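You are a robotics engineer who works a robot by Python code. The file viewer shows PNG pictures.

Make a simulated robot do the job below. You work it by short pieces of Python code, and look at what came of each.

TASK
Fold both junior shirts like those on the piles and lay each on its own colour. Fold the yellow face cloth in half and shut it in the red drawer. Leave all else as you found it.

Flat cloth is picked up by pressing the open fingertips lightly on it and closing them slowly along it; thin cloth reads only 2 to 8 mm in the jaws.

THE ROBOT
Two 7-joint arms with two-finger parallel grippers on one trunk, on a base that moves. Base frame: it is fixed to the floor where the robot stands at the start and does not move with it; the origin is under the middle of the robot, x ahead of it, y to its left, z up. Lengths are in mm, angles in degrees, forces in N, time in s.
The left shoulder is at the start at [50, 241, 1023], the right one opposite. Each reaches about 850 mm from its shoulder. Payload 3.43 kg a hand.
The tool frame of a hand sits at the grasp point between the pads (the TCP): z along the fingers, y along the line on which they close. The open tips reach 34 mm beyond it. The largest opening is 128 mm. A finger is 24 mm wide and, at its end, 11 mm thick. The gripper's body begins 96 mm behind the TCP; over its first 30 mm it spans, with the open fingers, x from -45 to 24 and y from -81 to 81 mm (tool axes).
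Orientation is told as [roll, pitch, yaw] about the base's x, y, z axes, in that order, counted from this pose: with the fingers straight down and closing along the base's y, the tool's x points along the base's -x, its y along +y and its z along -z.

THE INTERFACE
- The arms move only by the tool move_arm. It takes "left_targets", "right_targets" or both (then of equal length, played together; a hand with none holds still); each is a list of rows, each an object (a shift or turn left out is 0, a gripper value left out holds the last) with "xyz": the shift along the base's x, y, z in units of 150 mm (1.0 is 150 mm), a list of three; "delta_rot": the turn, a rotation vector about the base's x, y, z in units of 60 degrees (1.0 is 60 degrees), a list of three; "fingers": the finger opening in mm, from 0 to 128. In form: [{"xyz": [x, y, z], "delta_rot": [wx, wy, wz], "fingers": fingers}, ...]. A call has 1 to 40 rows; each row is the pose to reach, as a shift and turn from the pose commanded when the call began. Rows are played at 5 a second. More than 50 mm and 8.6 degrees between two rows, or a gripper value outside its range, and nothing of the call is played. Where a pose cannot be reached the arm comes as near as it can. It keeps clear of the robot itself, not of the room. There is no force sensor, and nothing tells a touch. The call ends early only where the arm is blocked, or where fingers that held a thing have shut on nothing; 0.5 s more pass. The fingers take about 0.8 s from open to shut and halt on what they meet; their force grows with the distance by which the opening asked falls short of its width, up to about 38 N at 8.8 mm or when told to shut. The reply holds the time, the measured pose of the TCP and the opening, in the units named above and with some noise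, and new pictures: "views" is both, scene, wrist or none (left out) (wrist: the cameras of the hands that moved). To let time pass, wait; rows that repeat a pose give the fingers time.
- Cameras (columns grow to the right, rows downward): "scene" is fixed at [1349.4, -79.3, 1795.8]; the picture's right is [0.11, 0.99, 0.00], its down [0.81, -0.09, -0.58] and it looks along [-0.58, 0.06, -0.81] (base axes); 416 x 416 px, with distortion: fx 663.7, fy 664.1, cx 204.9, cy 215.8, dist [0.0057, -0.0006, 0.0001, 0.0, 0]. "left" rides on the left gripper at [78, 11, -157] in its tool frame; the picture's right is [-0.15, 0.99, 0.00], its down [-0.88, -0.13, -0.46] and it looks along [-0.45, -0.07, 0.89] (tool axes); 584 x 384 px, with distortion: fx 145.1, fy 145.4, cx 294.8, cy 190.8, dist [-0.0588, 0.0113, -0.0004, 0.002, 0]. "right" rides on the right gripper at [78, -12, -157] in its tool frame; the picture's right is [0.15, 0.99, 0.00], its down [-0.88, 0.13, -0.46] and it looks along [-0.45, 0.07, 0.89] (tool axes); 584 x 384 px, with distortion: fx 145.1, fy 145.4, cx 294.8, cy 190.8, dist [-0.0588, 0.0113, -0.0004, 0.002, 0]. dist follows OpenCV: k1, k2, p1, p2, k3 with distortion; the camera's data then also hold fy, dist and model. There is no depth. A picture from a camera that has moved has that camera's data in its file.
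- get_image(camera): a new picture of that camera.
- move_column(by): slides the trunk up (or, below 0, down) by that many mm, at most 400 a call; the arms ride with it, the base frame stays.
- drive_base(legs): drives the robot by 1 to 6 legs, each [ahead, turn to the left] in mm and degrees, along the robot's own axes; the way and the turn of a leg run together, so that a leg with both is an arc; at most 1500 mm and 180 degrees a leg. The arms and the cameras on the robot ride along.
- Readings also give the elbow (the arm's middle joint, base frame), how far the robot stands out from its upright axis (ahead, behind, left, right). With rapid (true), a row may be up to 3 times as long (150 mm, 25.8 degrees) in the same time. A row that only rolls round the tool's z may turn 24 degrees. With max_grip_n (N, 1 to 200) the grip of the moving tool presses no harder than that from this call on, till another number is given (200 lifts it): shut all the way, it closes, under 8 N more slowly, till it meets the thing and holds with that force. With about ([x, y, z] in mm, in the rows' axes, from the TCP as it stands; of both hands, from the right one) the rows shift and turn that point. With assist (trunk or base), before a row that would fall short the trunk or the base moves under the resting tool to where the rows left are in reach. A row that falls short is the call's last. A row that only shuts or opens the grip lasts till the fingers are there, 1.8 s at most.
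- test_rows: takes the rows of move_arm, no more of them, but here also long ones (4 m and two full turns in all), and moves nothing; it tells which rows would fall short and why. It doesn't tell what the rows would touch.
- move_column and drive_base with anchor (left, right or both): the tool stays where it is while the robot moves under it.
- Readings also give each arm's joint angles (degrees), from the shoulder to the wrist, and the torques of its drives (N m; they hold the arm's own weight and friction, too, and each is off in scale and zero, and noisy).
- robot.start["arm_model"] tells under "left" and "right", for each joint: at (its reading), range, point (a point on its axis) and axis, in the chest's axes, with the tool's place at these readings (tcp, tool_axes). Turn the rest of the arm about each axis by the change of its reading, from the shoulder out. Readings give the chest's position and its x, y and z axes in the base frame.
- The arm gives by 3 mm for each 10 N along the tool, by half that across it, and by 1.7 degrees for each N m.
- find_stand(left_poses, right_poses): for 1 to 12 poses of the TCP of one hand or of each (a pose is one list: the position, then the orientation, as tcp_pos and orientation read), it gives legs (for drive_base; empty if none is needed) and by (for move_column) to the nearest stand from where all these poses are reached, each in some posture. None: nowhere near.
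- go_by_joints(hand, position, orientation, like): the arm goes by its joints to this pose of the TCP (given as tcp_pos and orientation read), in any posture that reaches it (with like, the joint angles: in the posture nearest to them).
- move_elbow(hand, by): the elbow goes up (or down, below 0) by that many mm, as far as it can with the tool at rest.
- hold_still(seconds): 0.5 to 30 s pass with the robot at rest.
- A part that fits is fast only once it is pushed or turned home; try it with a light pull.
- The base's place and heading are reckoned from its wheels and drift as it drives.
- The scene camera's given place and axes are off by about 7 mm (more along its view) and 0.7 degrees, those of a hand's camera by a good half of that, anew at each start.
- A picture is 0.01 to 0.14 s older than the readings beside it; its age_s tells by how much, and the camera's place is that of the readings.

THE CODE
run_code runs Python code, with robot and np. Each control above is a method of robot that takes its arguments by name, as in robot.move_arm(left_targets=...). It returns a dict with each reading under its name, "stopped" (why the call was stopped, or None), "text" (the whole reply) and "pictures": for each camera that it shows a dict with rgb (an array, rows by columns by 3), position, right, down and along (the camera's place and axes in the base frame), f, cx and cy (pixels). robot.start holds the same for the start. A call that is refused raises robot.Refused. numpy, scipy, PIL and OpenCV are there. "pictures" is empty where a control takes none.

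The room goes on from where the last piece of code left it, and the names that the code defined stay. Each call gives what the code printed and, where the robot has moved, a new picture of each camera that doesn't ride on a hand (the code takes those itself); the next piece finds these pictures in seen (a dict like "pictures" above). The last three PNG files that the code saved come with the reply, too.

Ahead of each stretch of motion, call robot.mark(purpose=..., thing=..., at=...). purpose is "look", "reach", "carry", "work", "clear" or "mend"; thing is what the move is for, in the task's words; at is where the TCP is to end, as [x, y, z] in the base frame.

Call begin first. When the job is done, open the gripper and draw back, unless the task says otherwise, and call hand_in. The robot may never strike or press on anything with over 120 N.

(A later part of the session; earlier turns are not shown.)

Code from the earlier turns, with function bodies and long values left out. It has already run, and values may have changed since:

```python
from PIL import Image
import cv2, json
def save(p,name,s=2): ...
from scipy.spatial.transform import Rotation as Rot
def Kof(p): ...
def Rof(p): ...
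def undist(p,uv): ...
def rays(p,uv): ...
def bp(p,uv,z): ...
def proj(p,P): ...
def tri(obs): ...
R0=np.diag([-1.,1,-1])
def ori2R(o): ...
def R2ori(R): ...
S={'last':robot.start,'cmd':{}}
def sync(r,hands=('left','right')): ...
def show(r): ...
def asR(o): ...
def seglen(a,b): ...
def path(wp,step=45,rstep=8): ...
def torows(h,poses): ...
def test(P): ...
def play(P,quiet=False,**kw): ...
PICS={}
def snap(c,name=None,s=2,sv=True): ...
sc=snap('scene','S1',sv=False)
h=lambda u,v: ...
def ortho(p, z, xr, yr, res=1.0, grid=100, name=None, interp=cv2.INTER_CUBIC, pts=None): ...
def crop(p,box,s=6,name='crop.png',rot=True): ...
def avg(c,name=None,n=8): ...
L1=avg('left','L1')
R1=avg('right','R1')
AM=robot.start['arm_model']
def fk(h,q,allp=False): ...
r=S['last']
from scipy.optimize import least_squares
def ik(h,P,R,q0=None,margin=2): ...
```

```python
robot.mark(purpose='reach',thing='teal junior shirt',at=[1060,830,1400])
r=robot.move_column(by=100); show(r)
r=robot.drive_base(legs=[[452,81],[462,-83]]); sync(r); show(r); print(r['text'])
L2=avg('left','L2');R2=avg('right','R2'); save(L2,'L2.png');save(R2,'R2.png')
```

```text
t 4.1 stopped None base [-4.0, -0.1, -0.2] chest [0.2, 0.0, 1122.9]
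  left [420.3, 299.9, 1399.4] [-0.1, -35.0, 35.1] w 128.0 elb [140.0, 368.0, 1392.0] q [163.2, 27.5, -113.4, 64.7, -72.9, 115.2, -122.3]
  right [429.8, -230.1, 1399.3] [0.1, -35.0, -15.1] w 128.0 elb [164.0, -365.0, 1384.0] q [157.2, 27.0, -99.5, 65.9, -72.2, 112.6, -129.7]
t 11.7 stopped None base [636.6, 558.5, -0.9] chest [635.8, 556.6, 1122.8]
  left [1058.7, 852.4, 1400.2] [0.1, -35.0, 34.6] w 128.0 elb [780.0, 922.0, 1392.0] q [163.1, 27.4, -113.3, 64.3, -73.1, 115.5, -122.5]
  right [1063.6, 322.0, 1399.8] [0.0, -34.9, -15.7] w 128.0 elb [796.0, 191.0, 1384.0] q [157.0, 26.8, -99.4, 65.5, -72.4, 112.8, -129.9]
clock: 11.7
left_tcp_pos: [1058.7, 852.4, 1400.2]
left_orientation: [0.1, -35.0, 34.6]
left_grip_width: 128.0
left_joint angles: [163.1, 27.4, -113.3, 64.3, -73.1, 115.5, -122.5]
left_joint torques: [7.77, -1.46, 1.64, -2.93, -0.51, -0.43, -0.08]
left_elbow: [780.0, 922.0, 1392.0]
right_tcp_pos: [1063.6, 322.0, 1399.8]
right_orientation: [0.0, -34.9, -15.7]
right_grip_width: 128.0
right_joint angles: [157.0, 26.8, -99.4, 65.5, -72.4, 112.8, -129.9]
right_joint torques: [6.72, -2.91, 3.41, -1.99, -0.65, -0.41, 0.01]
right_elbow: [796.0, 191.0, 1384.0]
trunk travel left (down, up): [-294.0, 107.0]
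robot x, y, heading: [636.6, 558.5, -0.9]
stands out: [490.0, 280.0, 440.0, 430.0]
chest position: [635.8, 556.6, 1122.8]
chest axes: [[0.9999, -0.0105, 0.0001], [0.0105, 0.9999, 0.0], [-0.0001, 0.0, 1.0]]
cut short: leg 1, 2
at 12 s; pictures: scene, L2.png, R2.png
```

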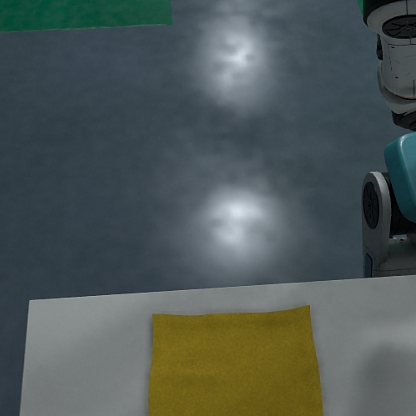

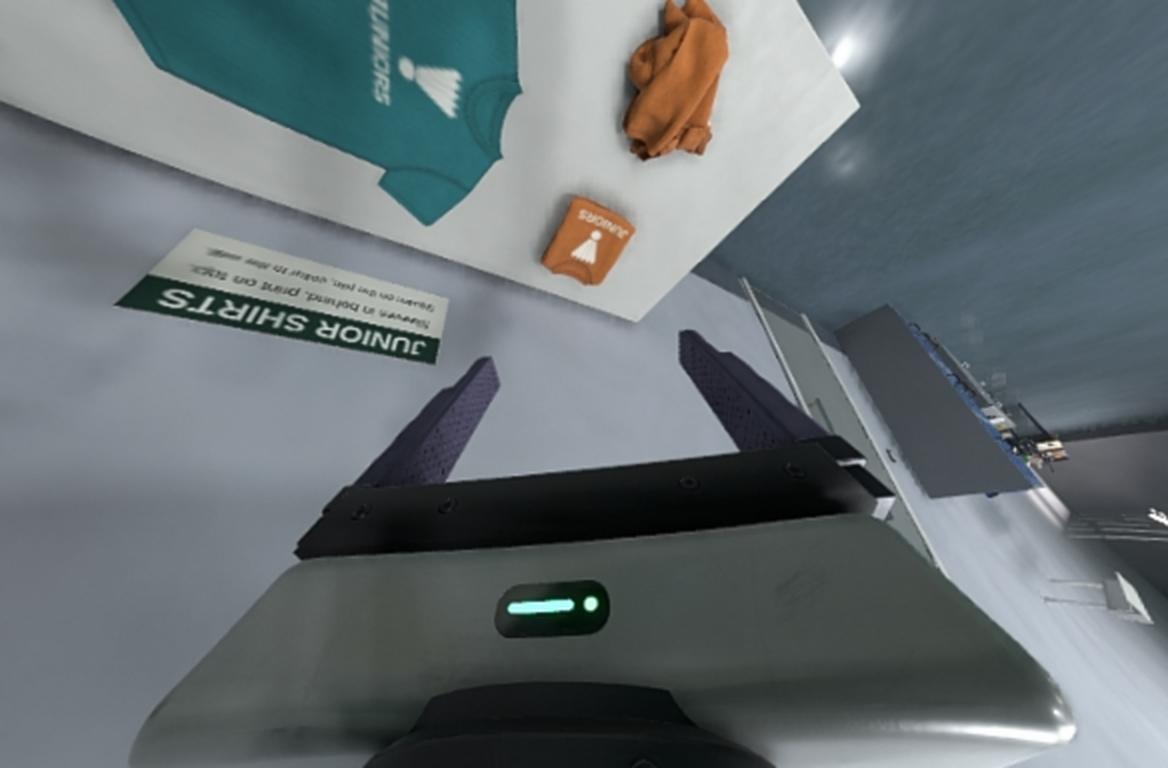

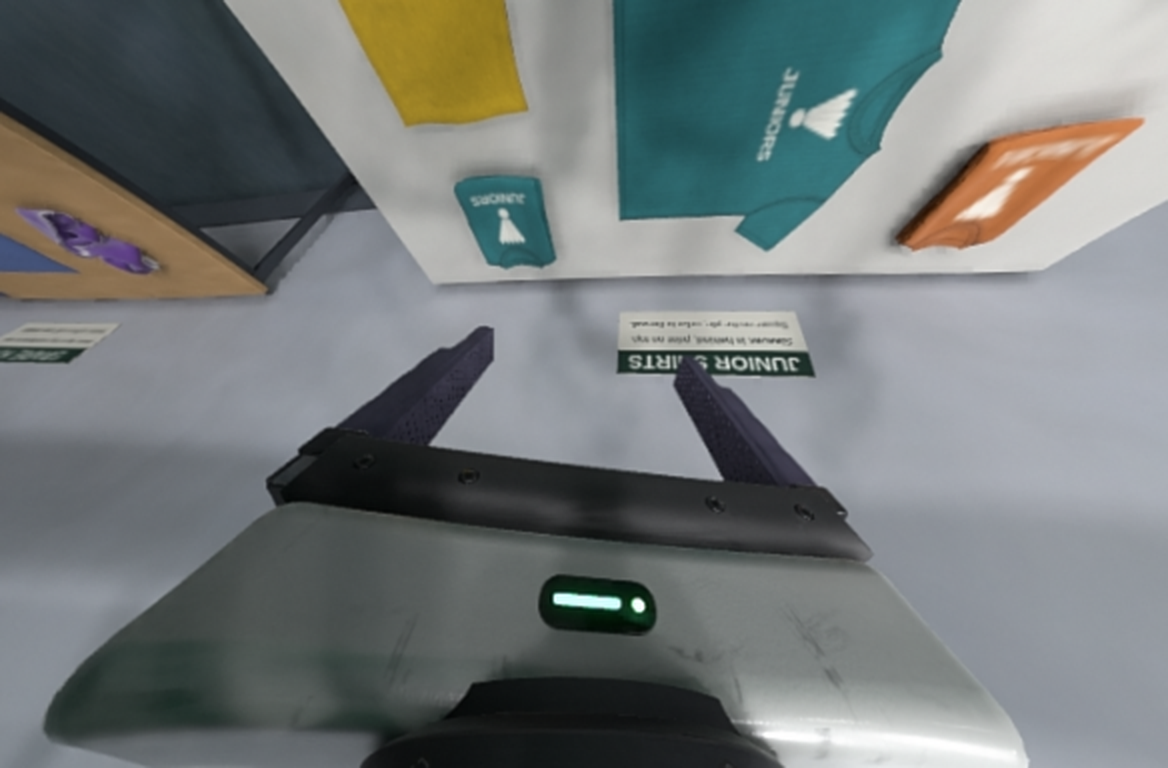

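```python
print('sleeve tip',tri([(L2,h(428,226)),(R2,h(767,251))]))
print('sleeve low',tri([(L2,h(378,184)),(R2,h(736,231))]))
print('hem far',tri([(L2,h(158,68)),(R2,h(620,220))]))
print('neck far',tri([(L2,h(502,157)),(R2,h(880,151))]))
print('neck near',tri([(L2,h(522,91)),(R2,h(942,56))]))
print('table far left',tri([(L2,h(637,322)),(R2,h(1041,269))]))
print('orange pile cork',tri([(L2,h(596,235)),(R2,h(1019,175))]))
print('teal cork',tri([(L2,h(406,68)),(R2,h(798,119))]))
ortho(L2,803,(800,1600),(200,1450),1.0,name='o1.png');ortho(R2,803,(800,1600),(-350,900),1.0,name='o2.png')
```

```text
sleeve tip (array([1446.4,  673.6,  808.5]), [array([-0.,  0.]), array([ 0., -0.])])
sleeve low (array([1375.5,  577.5,  820.7]), [array([ 0., -0.]), array([-0.,  0.])])
hem far (array([1329.1,  303.6,  814.1]), [array([-0.1, -0.5]), array([0. , 0.2])])
neck far (array([1227. ,  798.7,  817.8]), [array([-0.1,  0.3]), array([ 0.1, -0.3])])
neck near (array([1112.4,  804.9,  813. ]), [array([ 0.1, -0.3]), array([-0.3,  0.5])])
table far left (array([1543.9, 1356.8,  815.2]), [array([ 0.1, -0.2]), array([-0.1,  0.3])])
orange pile cork (array([1281.3, 1039.5,  851.7]), [array([ 0.1, -0.3]), array([-0.3,  0.4])])
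teal cork (array([1162.9,  629.7,  817.4]), [array([-0.,  0.]), array([ 0., -0.])])
at 12 s; pictures: o1.png, o2.png
```

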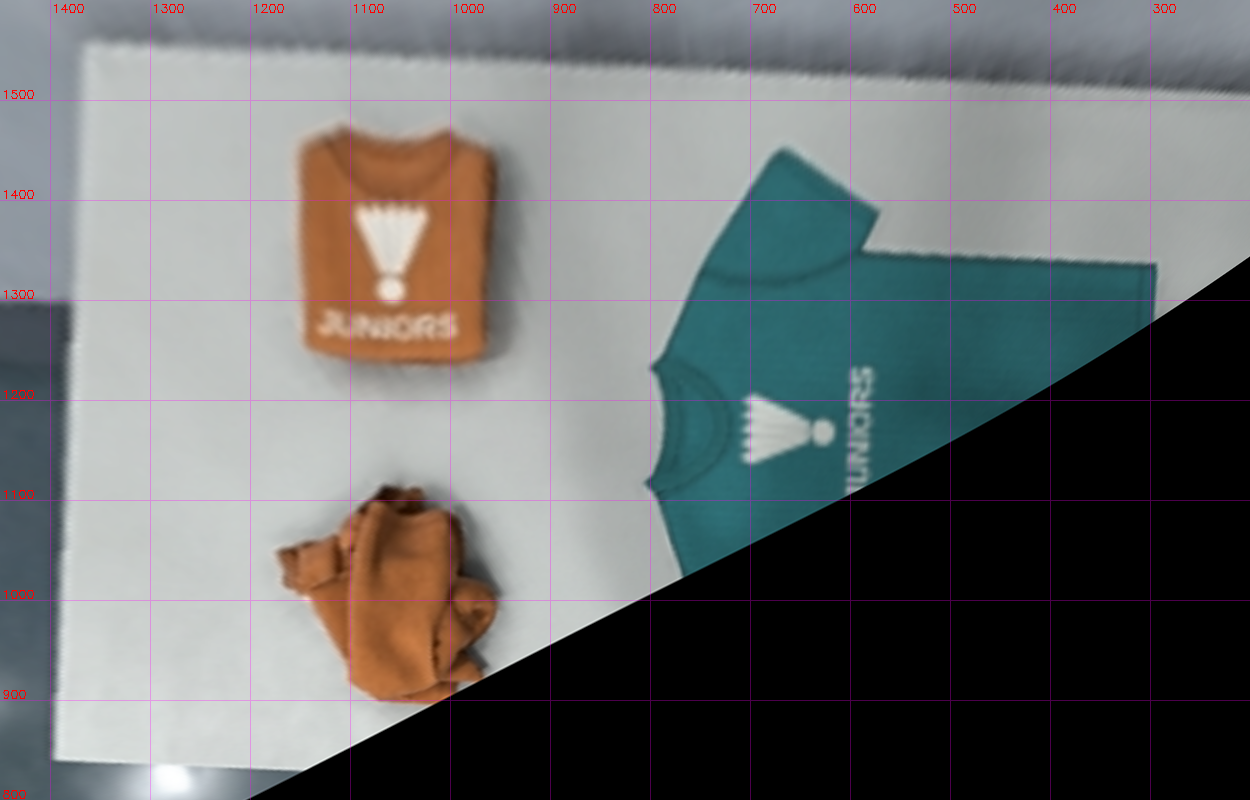

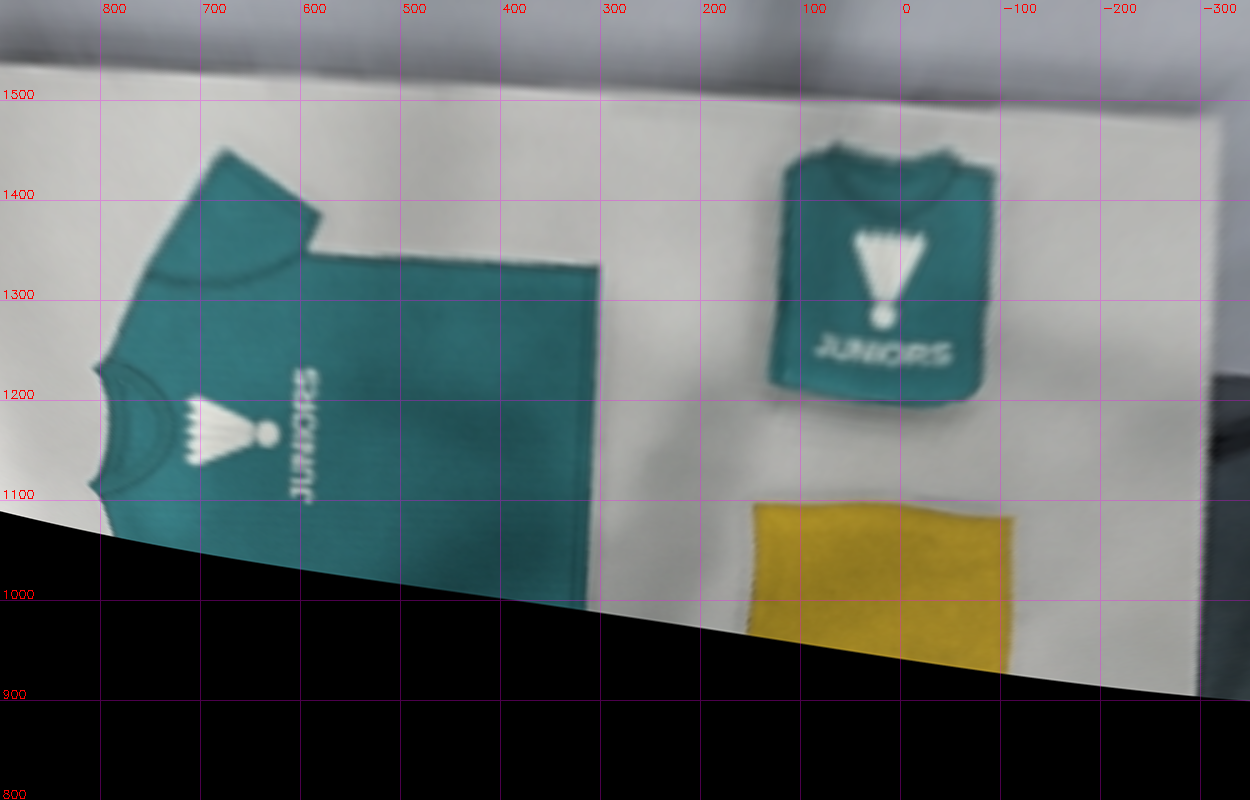

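```python
a=ortho(L2,850,(1130,1480),(880,1200),0.6,grid=50);b=ortho(R2,850,(1130,1480),(880,1200),0.6,grid=50)
Image.fromarray(np.hstack([a,b])).save('o1.png')
a=ortho(R2,850,(1130,1480),(-130,190),0.6,grid=50);b=ortho(L1,850,(1130,1480),(-130,190),0.6,grid=50)
Image.fromarray(np.hstack([a,b])).save('o2.png')
crop(L2,(300,0,380,90),12,'c1.png')
```

```text
at 12 s; pictures: o1.png, o2.png, c1.png
```

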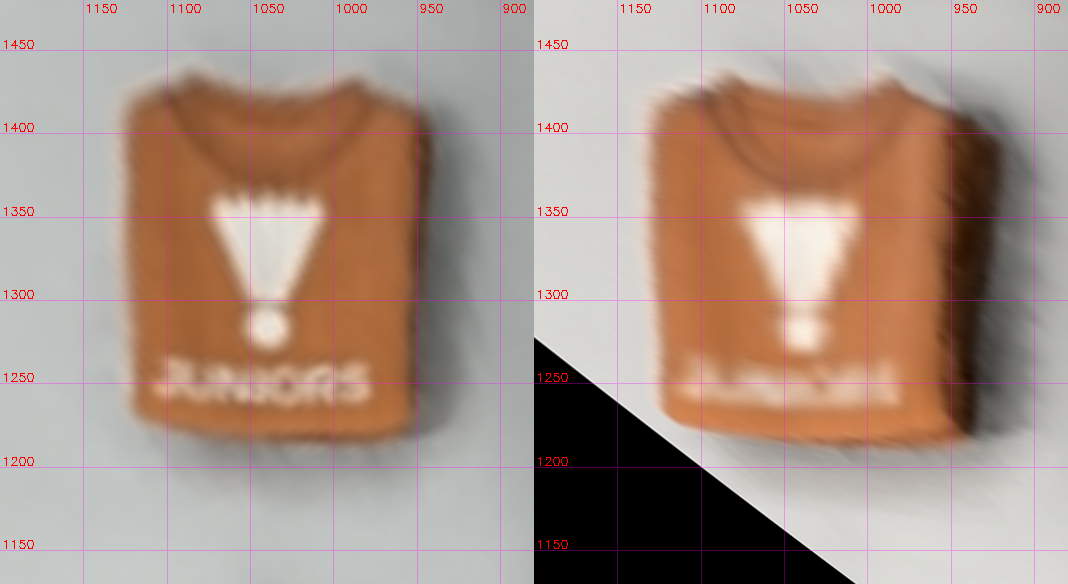

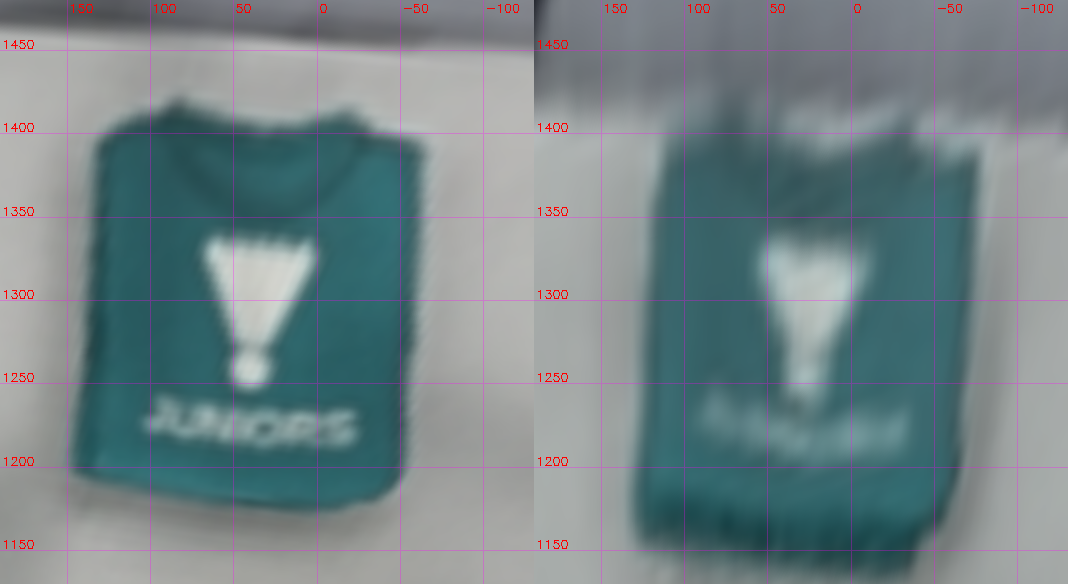

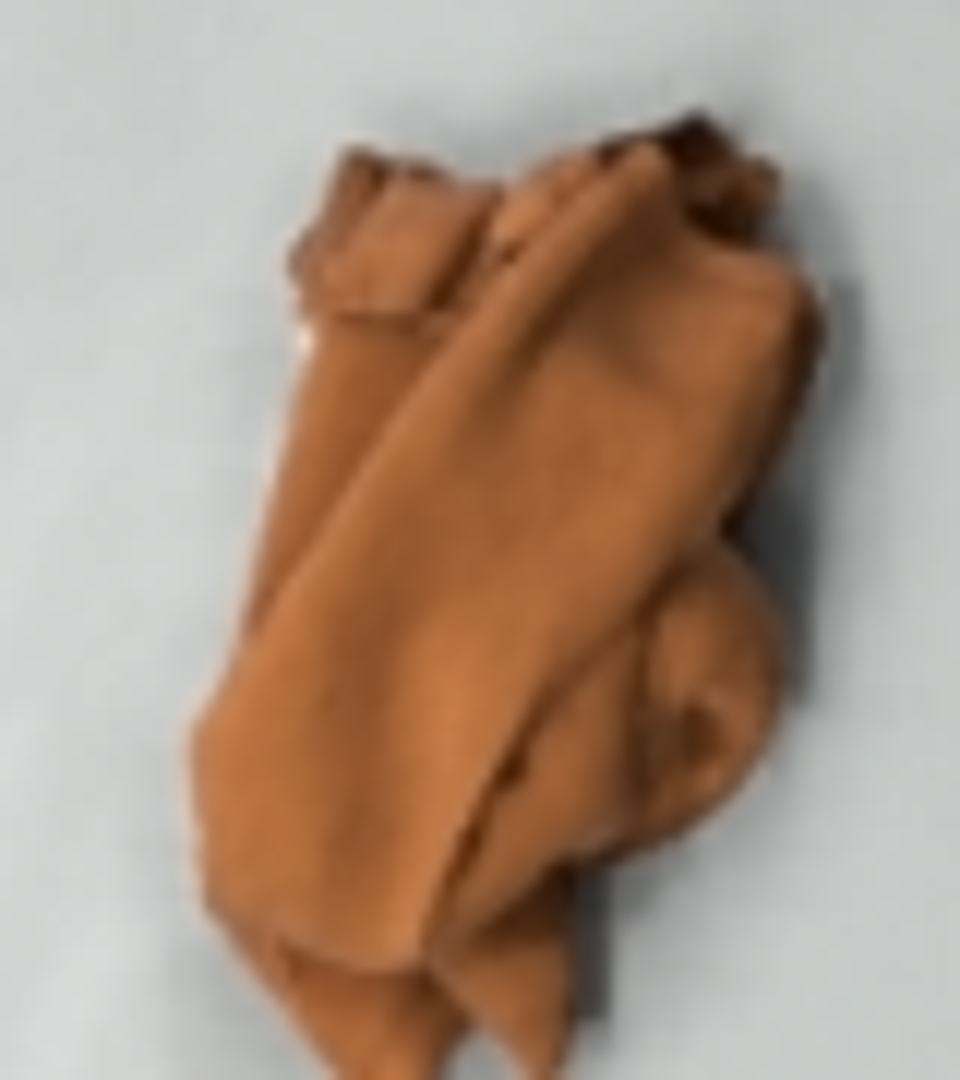

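```python
P=path({'left':[([1070,770,1060],[0,0,88],60)],'right':[([1078,330,1060],[0,0,-92],60)]})
t=test(P)
if 'every row' in t['text']:
    robot.mark(purpose='reach',thing='teal junior shirt',at=[1070,770,840])
    r=play(P)
    L3=avg('left','L3');R3=avg('right','R3'); save(L3,'L3.png');save(R3,'R3.png')
```

```text
11 rows: every row is in reach
t 14.3 stopped None base [636.8, 558.5, -0.9] chest [635.7, 556.6, 1123.9]
  left [1069.8, 770.2, 1059.6] [0.1, 0.1, 88.1] w 59.6 elb [857.0, 982.0, 1308.0] q [140.6, 39.9, -125.9, 100.8, -53.7, 85.3, -44.2]
  right [1077.7, 329.9, 1059.9] [0.0, 0.2, -92.0] w 59.8 elb [862.0, 121.0, 1288.0] q [134.7, 41.5, -119.0, 98.0, -57.9, 89.3, -40.8]
at 14 s; pictures: scene, L3.png, R3.png
```

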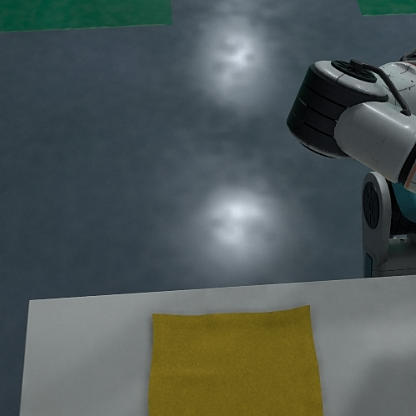

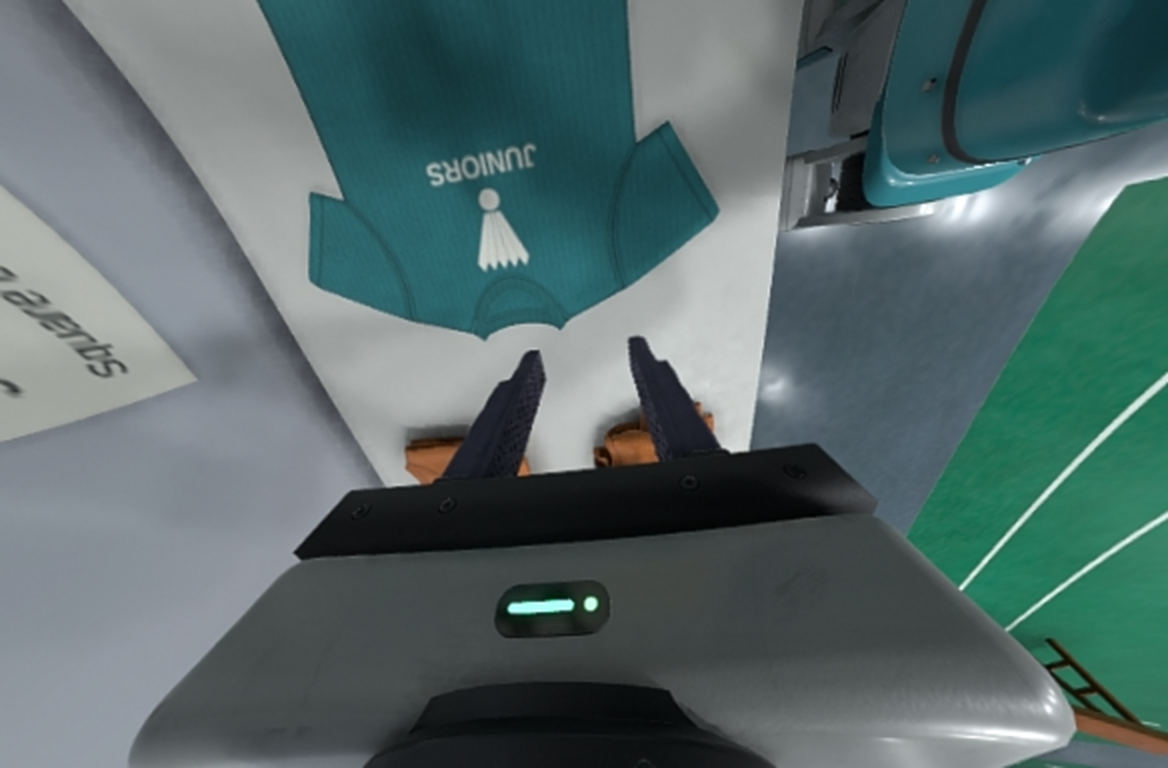

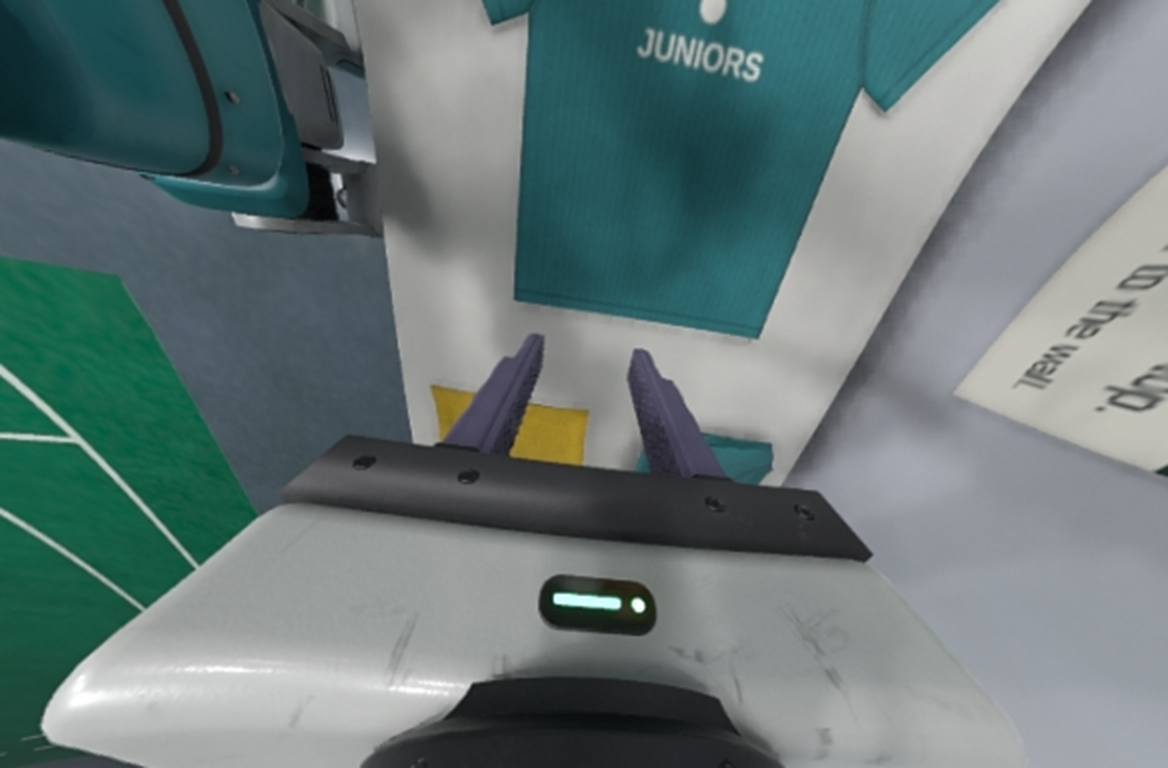

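```python
a=ortho(L3,810,(850,1480),(250,850),1.0);b=ortho(R3,810,(850,1480),(250,850),1.0)
Image.fromarray(np.hstack([a,b])).save('o1.png')
obs={'slv_far':{'L2':h(428,226),'R2':h(767,251),'L3':h(310,282)},
'slv_far_low':{'L2':h(378,184),'R2':h(736,231),'L3':h(311,192),'R3':h(885,112)},
'pit_far':{'L2':h(385,170),'R2':h(745,216),'L3':h(344,199),'R3':h(863,90)},
'hem_far':{'L2':h(158,68),'R2':h(620,220),'R3':h(759,339)},
'neck_far':{'L2':h(502,157),'R2':h(880,151),'L3':h(485,340)},
'neck_near':{'L2':h(522,91),'R2':h(942,56),'L3':h(562,330)},
'cork':{'L2':h(406,68),'R2':h(798,119),'L3':h(489,199),'R3':h(713,9)},
'slv_near_low':{'L3':h(668,121),'R3':h(492,25)},
'pit_near':{'L3':h(636,143),'R3':h(529,14)},
}
for k,o in obs.items(): print(k,tri([(PICS[n],uv) for n,uv in o.items()]))
print('screws',tri([(L3,h(930,85)),(R3,h(233,97))]),tri([(L3,h(930,85)),(R3,h(233,170))]))
```

```text
slv_far (array([1445.3,  672.9,  812.3]), [array([-0.3,  0.3]), array([0.1, 0.3]), array([ 1.3, -0. ])])
slv_far_low (array([1379.9,  576.6,  814.7]), [array([0.2, 0.1]), array([-0.7,  0.1]), array([ 0.8, -0.5]), array([ 1.8, -1.9])])
pit_far (array([1346.8,  590.5,  810.2]), [array([0.4, 0.1]), array([-0.3,  0.3]), array([ 0.3, -0.7]), array([ 0.5, -0.9])])
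hem_far (array([1329.6,  302.8,  813.8]), [array([-0.4, -0.5]), array([-0.2,  0.3]), array([-0.1, -0.4])])
neck_far (array([1227.7,  798.9,  817.9]), [array([-0.1,  0.5]), array([ 0.1, -0.1]), array([ 0.4, -0.2])])
neck_near (array([1114.3,  806.2,  811.1]), [array([0.3, 0.4]), array([-0.7,  1.2]), array([ 0.8, -0.6])])
cork (array([1166. ,  629.7,  811.2]), [array([0.5, 0.6]), array([-0.9,  0.3]), array([ 0.9, -0.6]), array([ 0.8, -1.7])])
slv_near_low (array([947.3, 593.2, 808.8]), [array([ 0.6, -0.2]), array([0.7, 0.2])])
pit_near (array([984.1, 606.6, 805. ]), [array([ 0.7, -0.2]), array([0.8, 0.2])])
screws (array([447. , 562.4, 592.9]), [array([ 3.6, -1.5]), array([3.4, 0.8])]) (array([142.6, 489.9, 318.3]), [array([13.8, -8.2]), array([ 9.6, -0.8])])
at 14 s; pictures: o1.png
```

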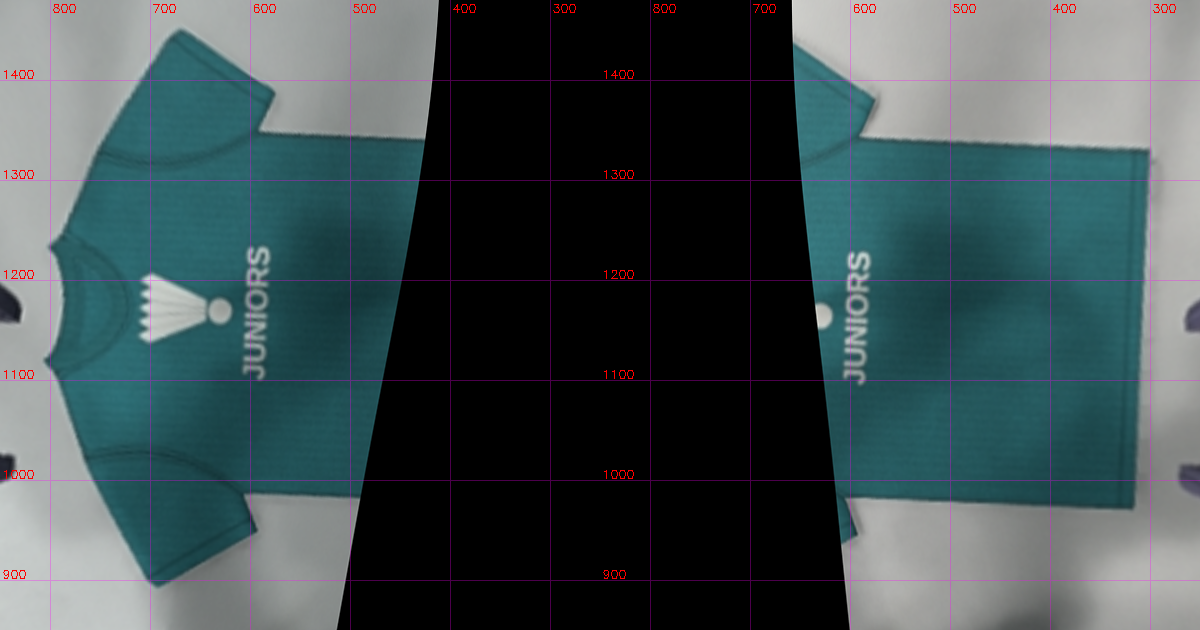

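```python
robot.mark(purpose='reach',thing='teal junior shirt',at=[1072,755,841])
P=path({'left':[([1072,755,870],[0,0,87.4],60),([1072,755,850],None,None),([1072,755,841],None,None,2)],
        'right':[([1053,335,870],[0,0,-92.6],60),([1053,335,850],None,None),([1053,335,841],None,None,2)]})
r0=S['last']
r=play(P)
def poses(n=6):
    rs=[robot.get_image(camera='scene') for i in range(n)]
    if 'left_tcp_pos' not in rs[0]: print(rs[0].keys()); return
    for hh in ('left','right'):
        print(hh,np.round(np.mean([q[hh+'_tcp_pos'] for q in rs],0)-S['cmd'][hh][0],2).tolist(),np.round(np.mean([q[hh+'_joint torques'] for q in rs],0),2).tolist(),np.mean([q[hh+'_grip_width'] for q in rs]))
poses()
for hh in ('left','right'): print(r0[hh+'_joint torques'],r[hh+'_joint torques'])
snap('left','L4');snap('right','R4');
```

```text
t 16.4 stopped None base [636.8, 558.5, -0.9] chest [636.1, 556.5, 1122.4]
  left [1072.0, 754.9, 840.8] [0.0, -0.1, 87.4] w 59.6 elb [923.0, 986.0, 1199.0] q [111.0, 40.9, -125.5, 108.7, -80.9, 65.3, -31.2]
  right [1053.0, 334.9, 840.8] [-0.1, 0.0, -92.5] w 59.8 elb [900.0, 103.0, 1192.0] q [110.4, 45.5, -124.1, 112.3, -83.4, 67.1, -26.9]
dict_keys(['stopped', 'text', 'taken', 'pictures'])
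[11.66, -2.35, 4.2, -3.75, 0.08, 0.05, -0.08] [13.37, -0.36, 4.18, -1.21, -0.11, -0.08, -0.08]
[9.53, -3.1, 6.52, -2.12, 0.13, 0.03, 0.02] [10.23, -1.94, 7.19, 0.03, -0.02, -0.1, 0.04]
at 16 s; pictures: scene, L4.png, R4.png
```

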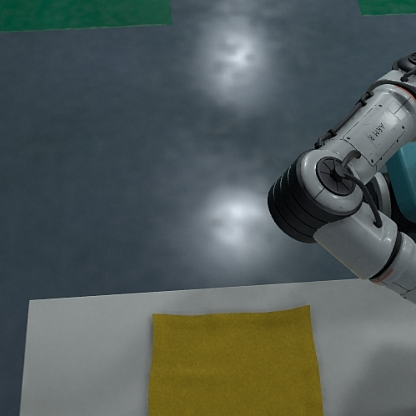

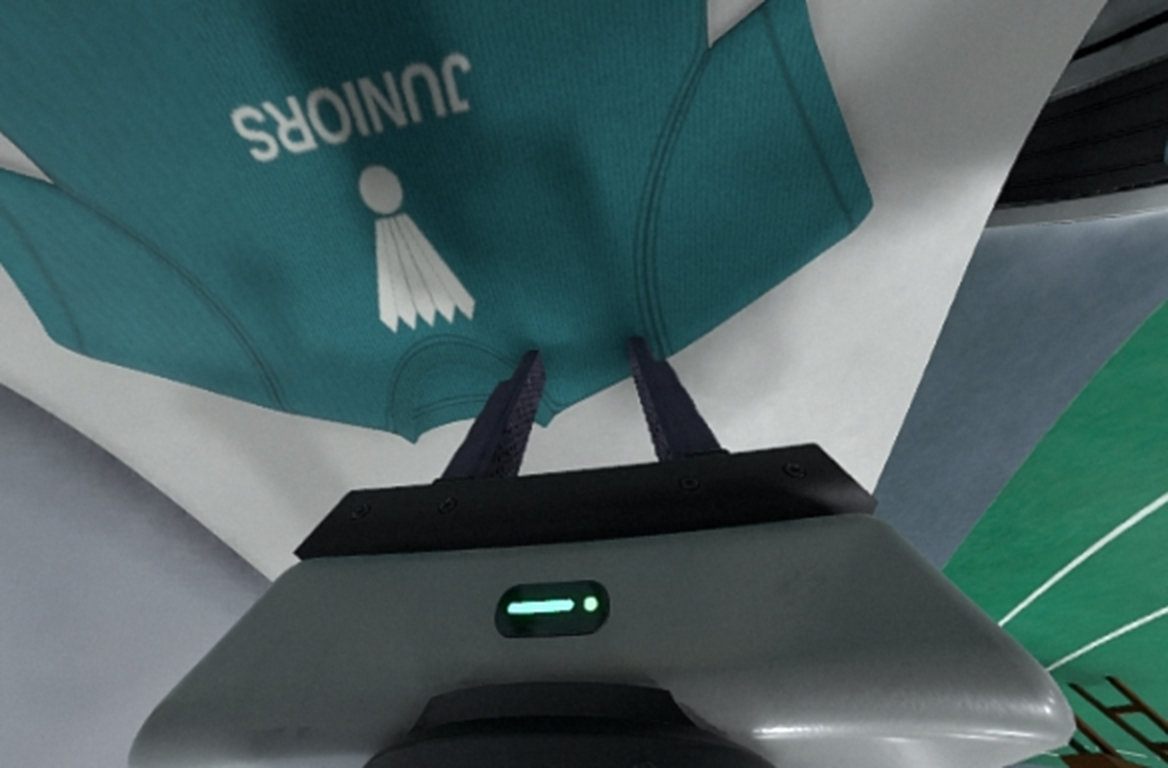

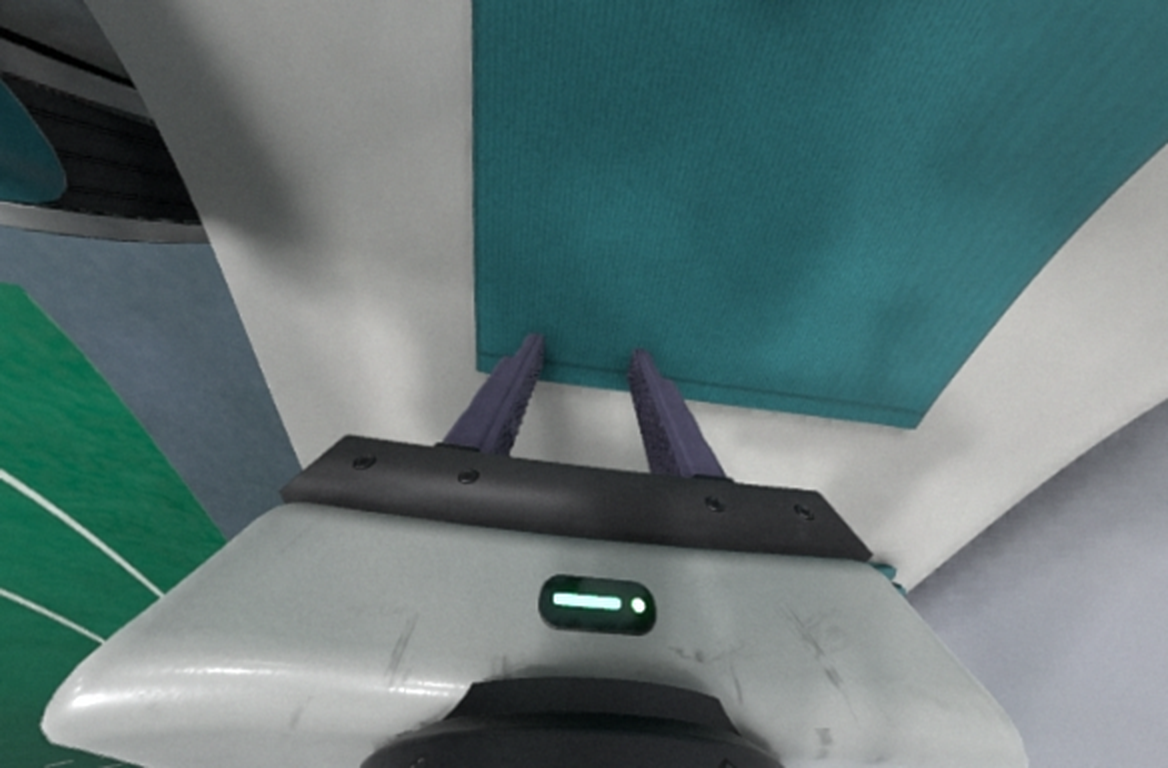

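```python
L4=avg('left','L4',4);R4=avg('right','R4',4)
def zscan(pa,pb,xr,yr,zs):
    out=[]
    for z in zs:
        a=cv2.cvtColor(ortho(pa,z,xr,yr,1.0,grid=0),cv2.COLOR_RGB2GRAY).astype(np.float32);b=cv2.cvtColor(ortho(pb,z,xr,yr,1.0,grid=0),cv2.COLOR_RGB2GRAY).astype(np.float32)
        f=lambda i:cv2.GaussianBlur(i,(0,0),2)-cv2.GaussianBlur(i,(0,0),8)
        a=f(a);b=f(b); m=10
        res=cv2.matchTemplate(a,b[m:-m,m:-m],cv2.TM_CCOEFF_NORMED); _,mx,_,loc=cv2.minMaxLoc(res)
        out.append((z,round(mx,4),loc[0]-m,loc[1]-m))
    return out
for o in zscan(L3,L4,(880,1460),(570,735),range(798,818,2)): print(o)
for o in zscan(R3,R4,(950,1360),(350,500),range(798,818,2)): print(o)
def jac(h,q):
    P_,R_=fk(h,q);J=np.zeros((6,7))
    for i in range(7):
        q2=np.array(q,float);q2[i]+=0.01;P2,R2_=fk(h,q2)
        J[:3,i]=(P2-P_)/1000/np.radians(0.01);J[3:,i]=Rot.from_matrix(R2_@R_.T).as_rotvec()/np.radians(0.01)
    return J
print(np.round(jac('left',r['left_joint angles'])[2],3).tolist(),np.round(jac('right',r['right_joint angles'])[2],3).tolist())
```

```text
(798, 0.5828, 0, 3)
(800, 0.6171, 0, 2)
(802, 0.6498, 0, 2)
(804, 0.6848, 0, 1)
(806, 0.7059, 0, 0)
(808, 0.7129, 0, 0)
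(810, 0.6991, 0, -1)
(812, 0.6577, 0, -2)
(814, 0.5955, 0, -2)
(816, 0.5314, 1, -3)
(798, 0.3418, 1, 4)
(800, 0.5691, 1, 3)
(802, 0.7553, 1, 2)
(804, 0.8471, 1, 1)
(806, 0.8659, 1, 0)
(808, 0.8198, 1, -1)
(810, 0.72, 10, -2)
(812, 0.5867, 10, -3)
(814, 0.4566, 10, -5)
(816, 0.3784, 10, -8)
[0.383, 0.014, 0.278, -0.052, -0.0, 0.0, -0.0] [0.369, 0.008, 0.279, -0.039, 0.0, -0.0, -0.0]
at 16 s; pictures: none, as the robot has not moved
```

```python
r0=r
robot.mark(purpose='work',thing='teal junior shirt',at=[1072,755,837.5])
r=play(path({'left':[([1072,755,837.5],None,None)],'right':[([1053,335,837.5],None,None)]}))
def dF(r0,r):
    for hh in ('left','right'):
        J=jac(hh,r[hh+'_joint angles']); dt=np.array(r[hh+'_joint torques'])-r0[hh+'_joint torques']
        print(hh,np.round(dt,2).tolist(),'Fz',round(-J[2]@dt/(J[2]@J[2]),1))
dF(r0,r)
```

```text
t 17.0 stopped None base [636.8, 558.5, -0.9] chest [636.0, 556.6, 1122.4]
  left [1072.1, 755.1, 838.0] [-0.1, 0.0, 87.4] w 59.6 elb [924.0, 985.0, 1198.0] q [110.7, 40.9, -125.6, 108.6, -81.2, 65.0, -31.1]
  right [1053.0, 335.3, 837.6] [0.0, 0.0, -92.5] w 59.8 elb [901.0, 104.0, 1190.0] q [109.9, 45.3, -124.3, 112.2, -83.8, 66.7, -26.7]
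left [-0.01, -0.45, -0.12, 0.42, 0.02, 0.08, 0.02] Fz 0.3
right [-0.61, -0.42, -0.42, -0.38, -0.06, -0.08, 0.04] Fz 1.5
at 17 s; pictures: scene
```

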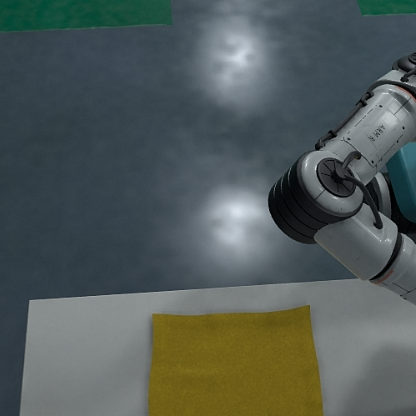

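```python
r=play(path({'left':[([1072,755,834.5],None,None)],'right':[([1053,335,834.5],None,None)]}))
dF(r0,r)
```

```text
t 17.4 stopped None base [636.8, 558.5, -0.9] chest [635.3, 556.6, 1122.7]
  left [1072.1, 754.9, 837.2] [-0.2, 0.0, 87.4] w 59.6 elb [924.0, 985.0, 1198.0] q [110.5, 40.9, -125.6, 108.5, -81.4, 64.8, -31.0]
  right [1052.9, 335.3, 836.4] [0.0, 0.0, -92.5] w 59.8 elb [901.0, 104.0, 1190.0] q [109.7, 45.3, -124.3, 112.1, -84.1, 66.6, -26.7]
left [-2.39, -1.43, -1.01, 0.86, -0.05, -0.29, 0.06] Fz 5.5
right [-1.65, -0.7, -1.28, -0.41, -0.02, -0.18, 0.0] Fz 4.4
at 17 s; pictures: scene
```

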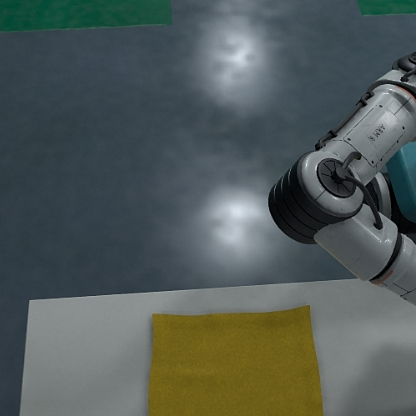

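```python
r=play(path({'left':[(None,None,0,9)],'right':[(None,None,0,9)]}))
def both(n,s=1.5):
    a=snap('left','L'+n,sv=False);b=snap('right','R'+n,sv=False)
    im=Image.fromarray(np.vstack([a['rgb'][:280],b['rgb'][:280]]).astype(np.uint8)); im.resize((int(im.width*2),int(im.height*2)),Image.LANCZOS).save('both.png')
    return a,b
both('5');
```

```text
t 22.6 stopped None base [636.8, 558.5, -0.9] chest [635.4, 556.6, 1122.4]
  left [1072.6, 754.4, 837.4] [-0.3, 0.5, 87.3] w 4.6 elb [923.0, 987.0, 1196.0] q [110.4, 41.2, -125.4, 108.5, -81.4, 64.6, -31.4]
  right [1053.5, 335.3, 836.5] [0.3, 0.2, -92.6] w 5.1 elb [901.0, 103.0, 1189.0] q [109.7, 45.5, -124.2, 112.2, -84.3, 66.4, -26.5]
at 23 s; pictures: scene, both.png
```

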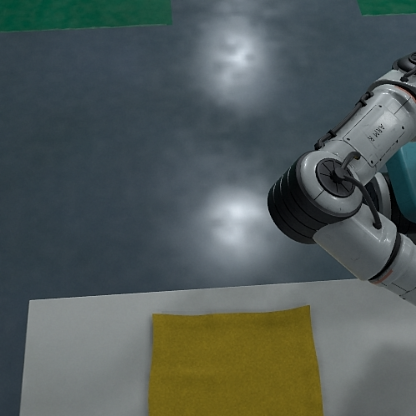

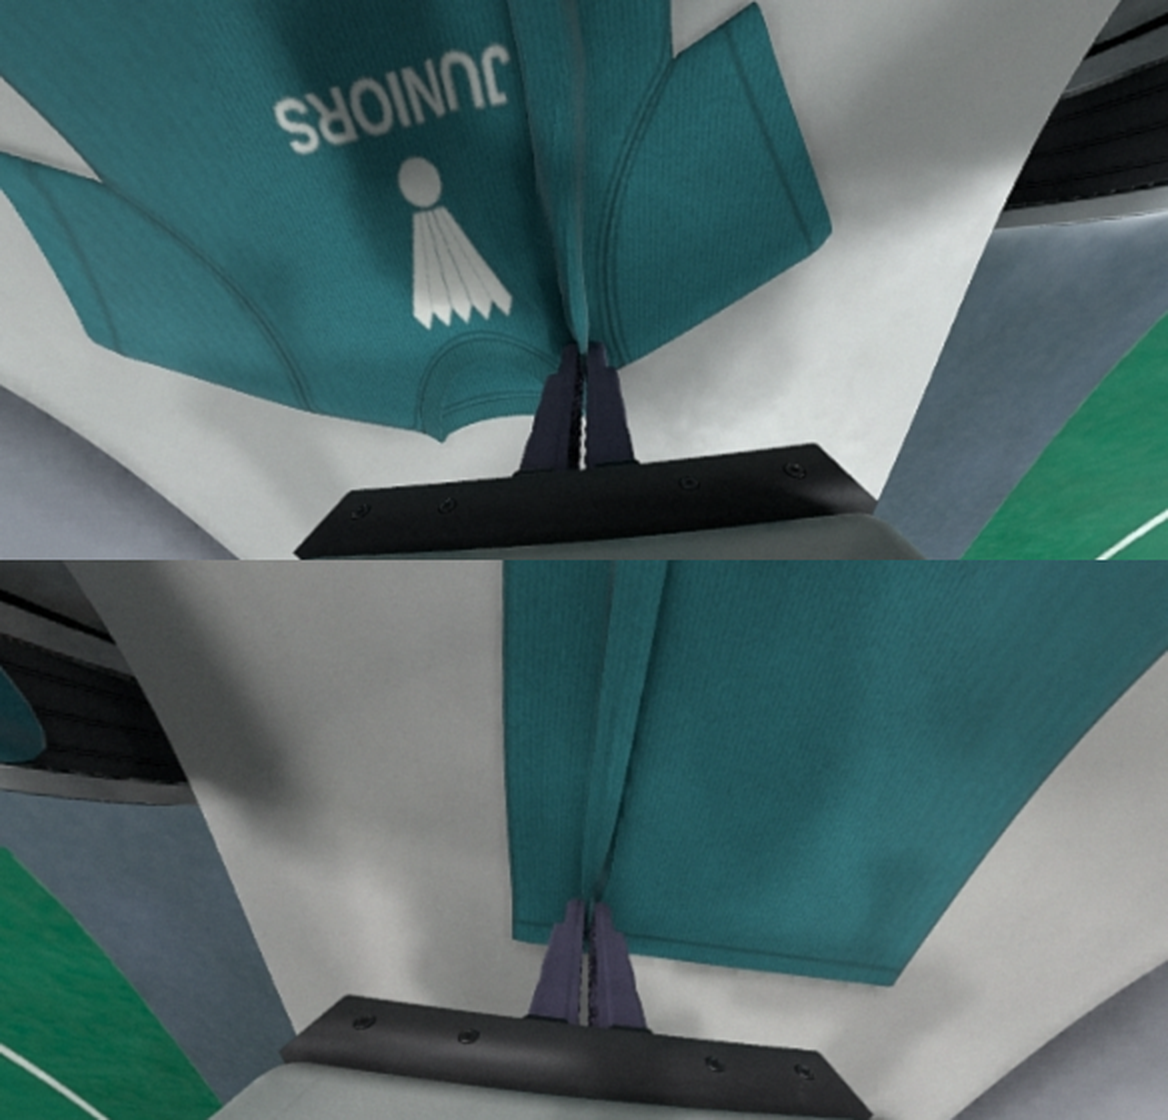

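```python
ZT=803.0
def RR(yaw,pitch=0,roll=0,az=0):
    # hand turned by yaw, then leaned by pitch (about y) and roll (about x) in a frame turned by az
    Z=Rot.from_euler('z',az,degrees=True).as_matrix()
    return Z@Rot.from_euler('xy',[roll,pitch],degrees=True).as_matrix()@Rot.from_euler('z',yaw,degrees=True).as_matrix()@R0
def T(tip,R,f=None,n=1):
    return (np.array(tip,float)-34*R[:,2],R,f,n)
def tipof(h): return S['cmd'][h][0]+34*S['cmd'][h][1][:,2]
az=-2.6
ex=np.array([np.cos(np.radians(az)),np.sin(np.radians(az)),0]);ey=np.array([-ex[1],ex[0],0]);ez=np.array([0,0,1.])
gl=np.array([1072,757,ZT]);gr=np.array([1053,333,ZT])
def pair(lst):
    return {'left':[T(gl+dx*ex+dz*ez,RR(90,p,0,az),f,n) for dx,dz,p,f,n in lst],'right':[T(gr+dx*ex+dz*ez,RR(-90,p,0,az),f,n) for dx,dz,p,f,n in lst]}
P=path(pair([(3,20,0,None,1),(45,100,-5,None,3),(115,180,-10,None,4)]))
test(P)
robot.mark(purpose='work',thing='teal junior shirt: fold the near side in behind',at=list(P['left'][-1][0]))
r=play(P); both('6');
```

```text
8 rows: every row is in reach
t 24.7 stopped None base [636.8, 558.5, -0.9] chest [636.2, 556.7, 1122.8]
  left [1181.1, 751.9, 1016.5] [-9.9, -0.1, 87.4] w 4.6 elb [920.0, 957.0, 1256.0] q [121.9, 34.8, -114.5, 86.6, -71.0, 80.0, -45.7]
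  right [1162.5, 328.2, 1017.1] [9.8, 0.0, -92.5] w 5.1 elb [898.0, 129.0, 1250.0] q [122.2, 39.6, -113.2, 90.8, -73.1, 81.8, -41.6]
at 26 s; pictures: scene, both.png
```

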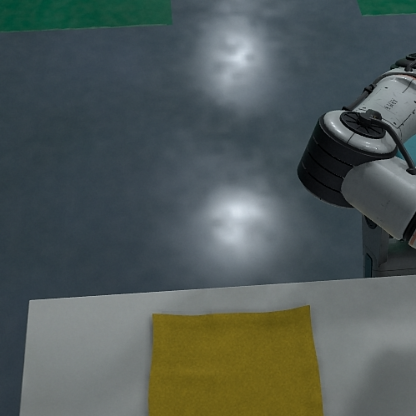

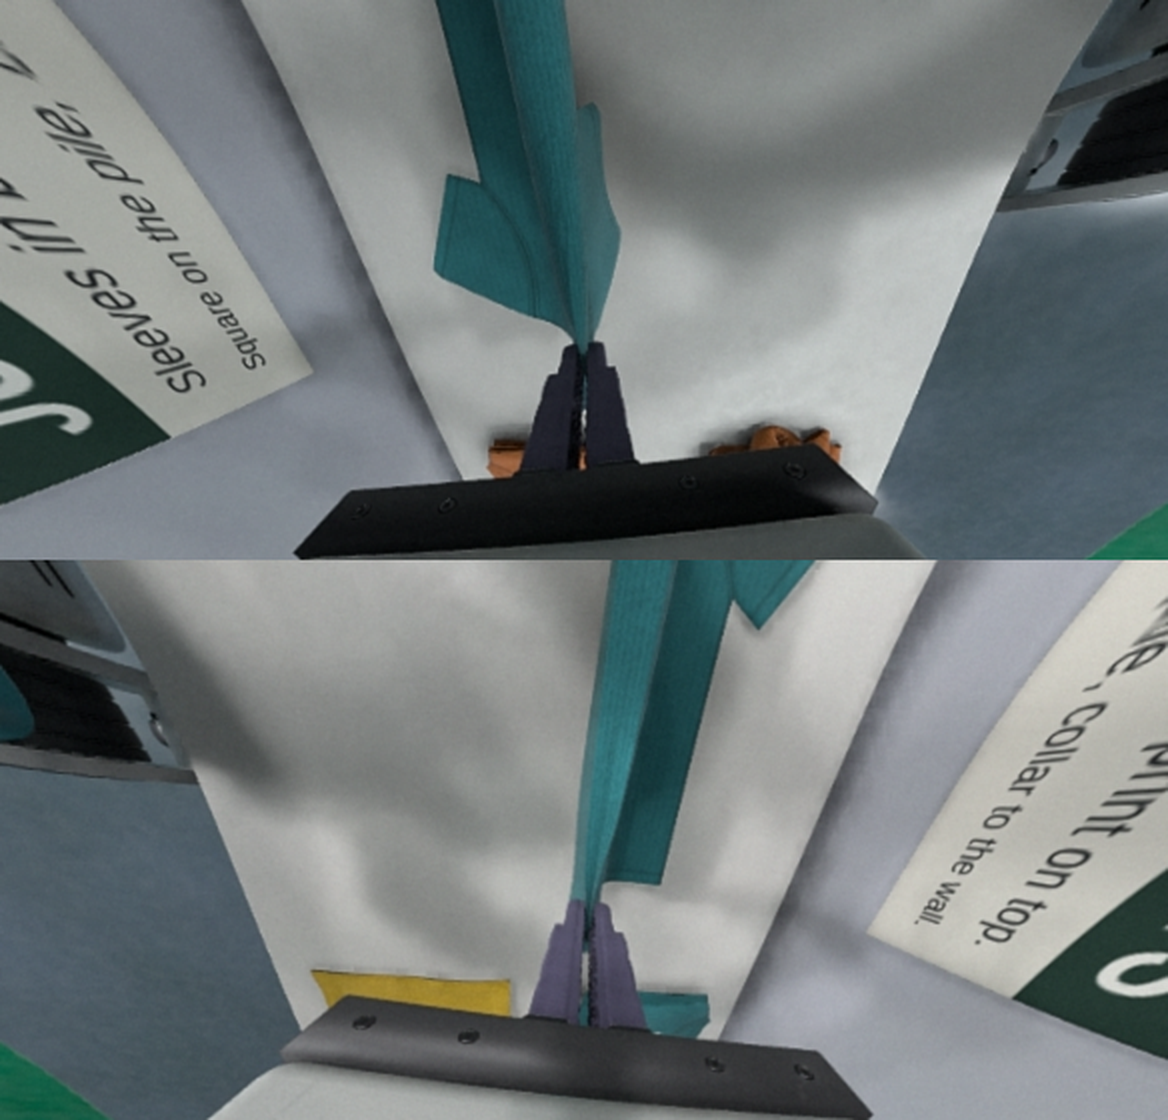

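```python
P=path(pair([(105,150,-12,None,2),(50,100,-20,None,3),(-5,52,-28,None,3),(-50,13,-35,None,3)]))
t=test(P)
if 'every row' in t['text']:
    robot.mark(purpose='work',thing='teal junior shirt: fold the near side in behind',at=list(P['left'][-1][0]))
    r=play(P); both('7');
```

```text
11 rows: left hand would fall short: row 10, 11 (row 10: joint 4 at its end (1 is at the shoulder); short by 12.0 mm and 1.0 degrees; the last pose is in reach with the trunk moved by 50.0 mm; with assist the robot looks for a place from which the rows are in reach)
right hand would fall short: row 9, 10, 11 (row 9: joint 4 at its end (1 is at the shoulder); short by 7.0 mm and 1.0 degrees; the last pose is in reach with the trunk moved by 100.0 mm; with assist the robot looks for a place from which the rows are in reach)
at 26 s; pictures: scene
```

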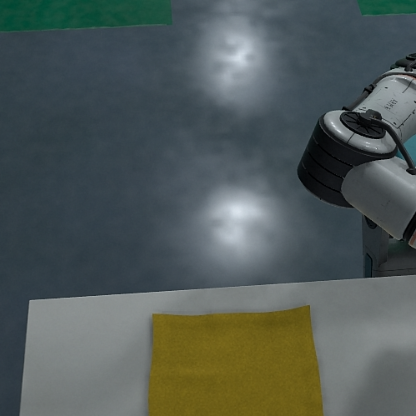

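```python
P=path(pair([(105,150,-11,None,2),(50,100,-14,None,3),(-3,52,-16,None,3),(-45,10,-18,None,3)]))
t=test(P)
if 'every row' in t['text']:
    robot.mark(purpose='work',thing='teal junior shirt: fold the near side in behind',at=list(P['left'][-1][0]))
    r=play(P); both('7');
```

```text
11 rows: every row is in reach
t 29.0 stopped None base [636.8, 558.5, -0.9] chest [636.2, 556.6, 1123.1]
  left [1016.7, 759.0, 845.4] [-17.7, 0.1, 87.2] w 4.6 elb [880.0, 1036.0, 1178.0] q [109.6, 53.9, -124.2, 136.4, -114.2, 66.5, -4.9]
  right [997.3, 335.8, 845.6] [17.8, 0.2, -92.4] w 4.8 elb [860.0, 66.0, 1179.0] q [111.0, 55.8, -126.3, 139.6, -115.7, 67.9, 0.1]
at 29 s; pictures: scene, both.png
```

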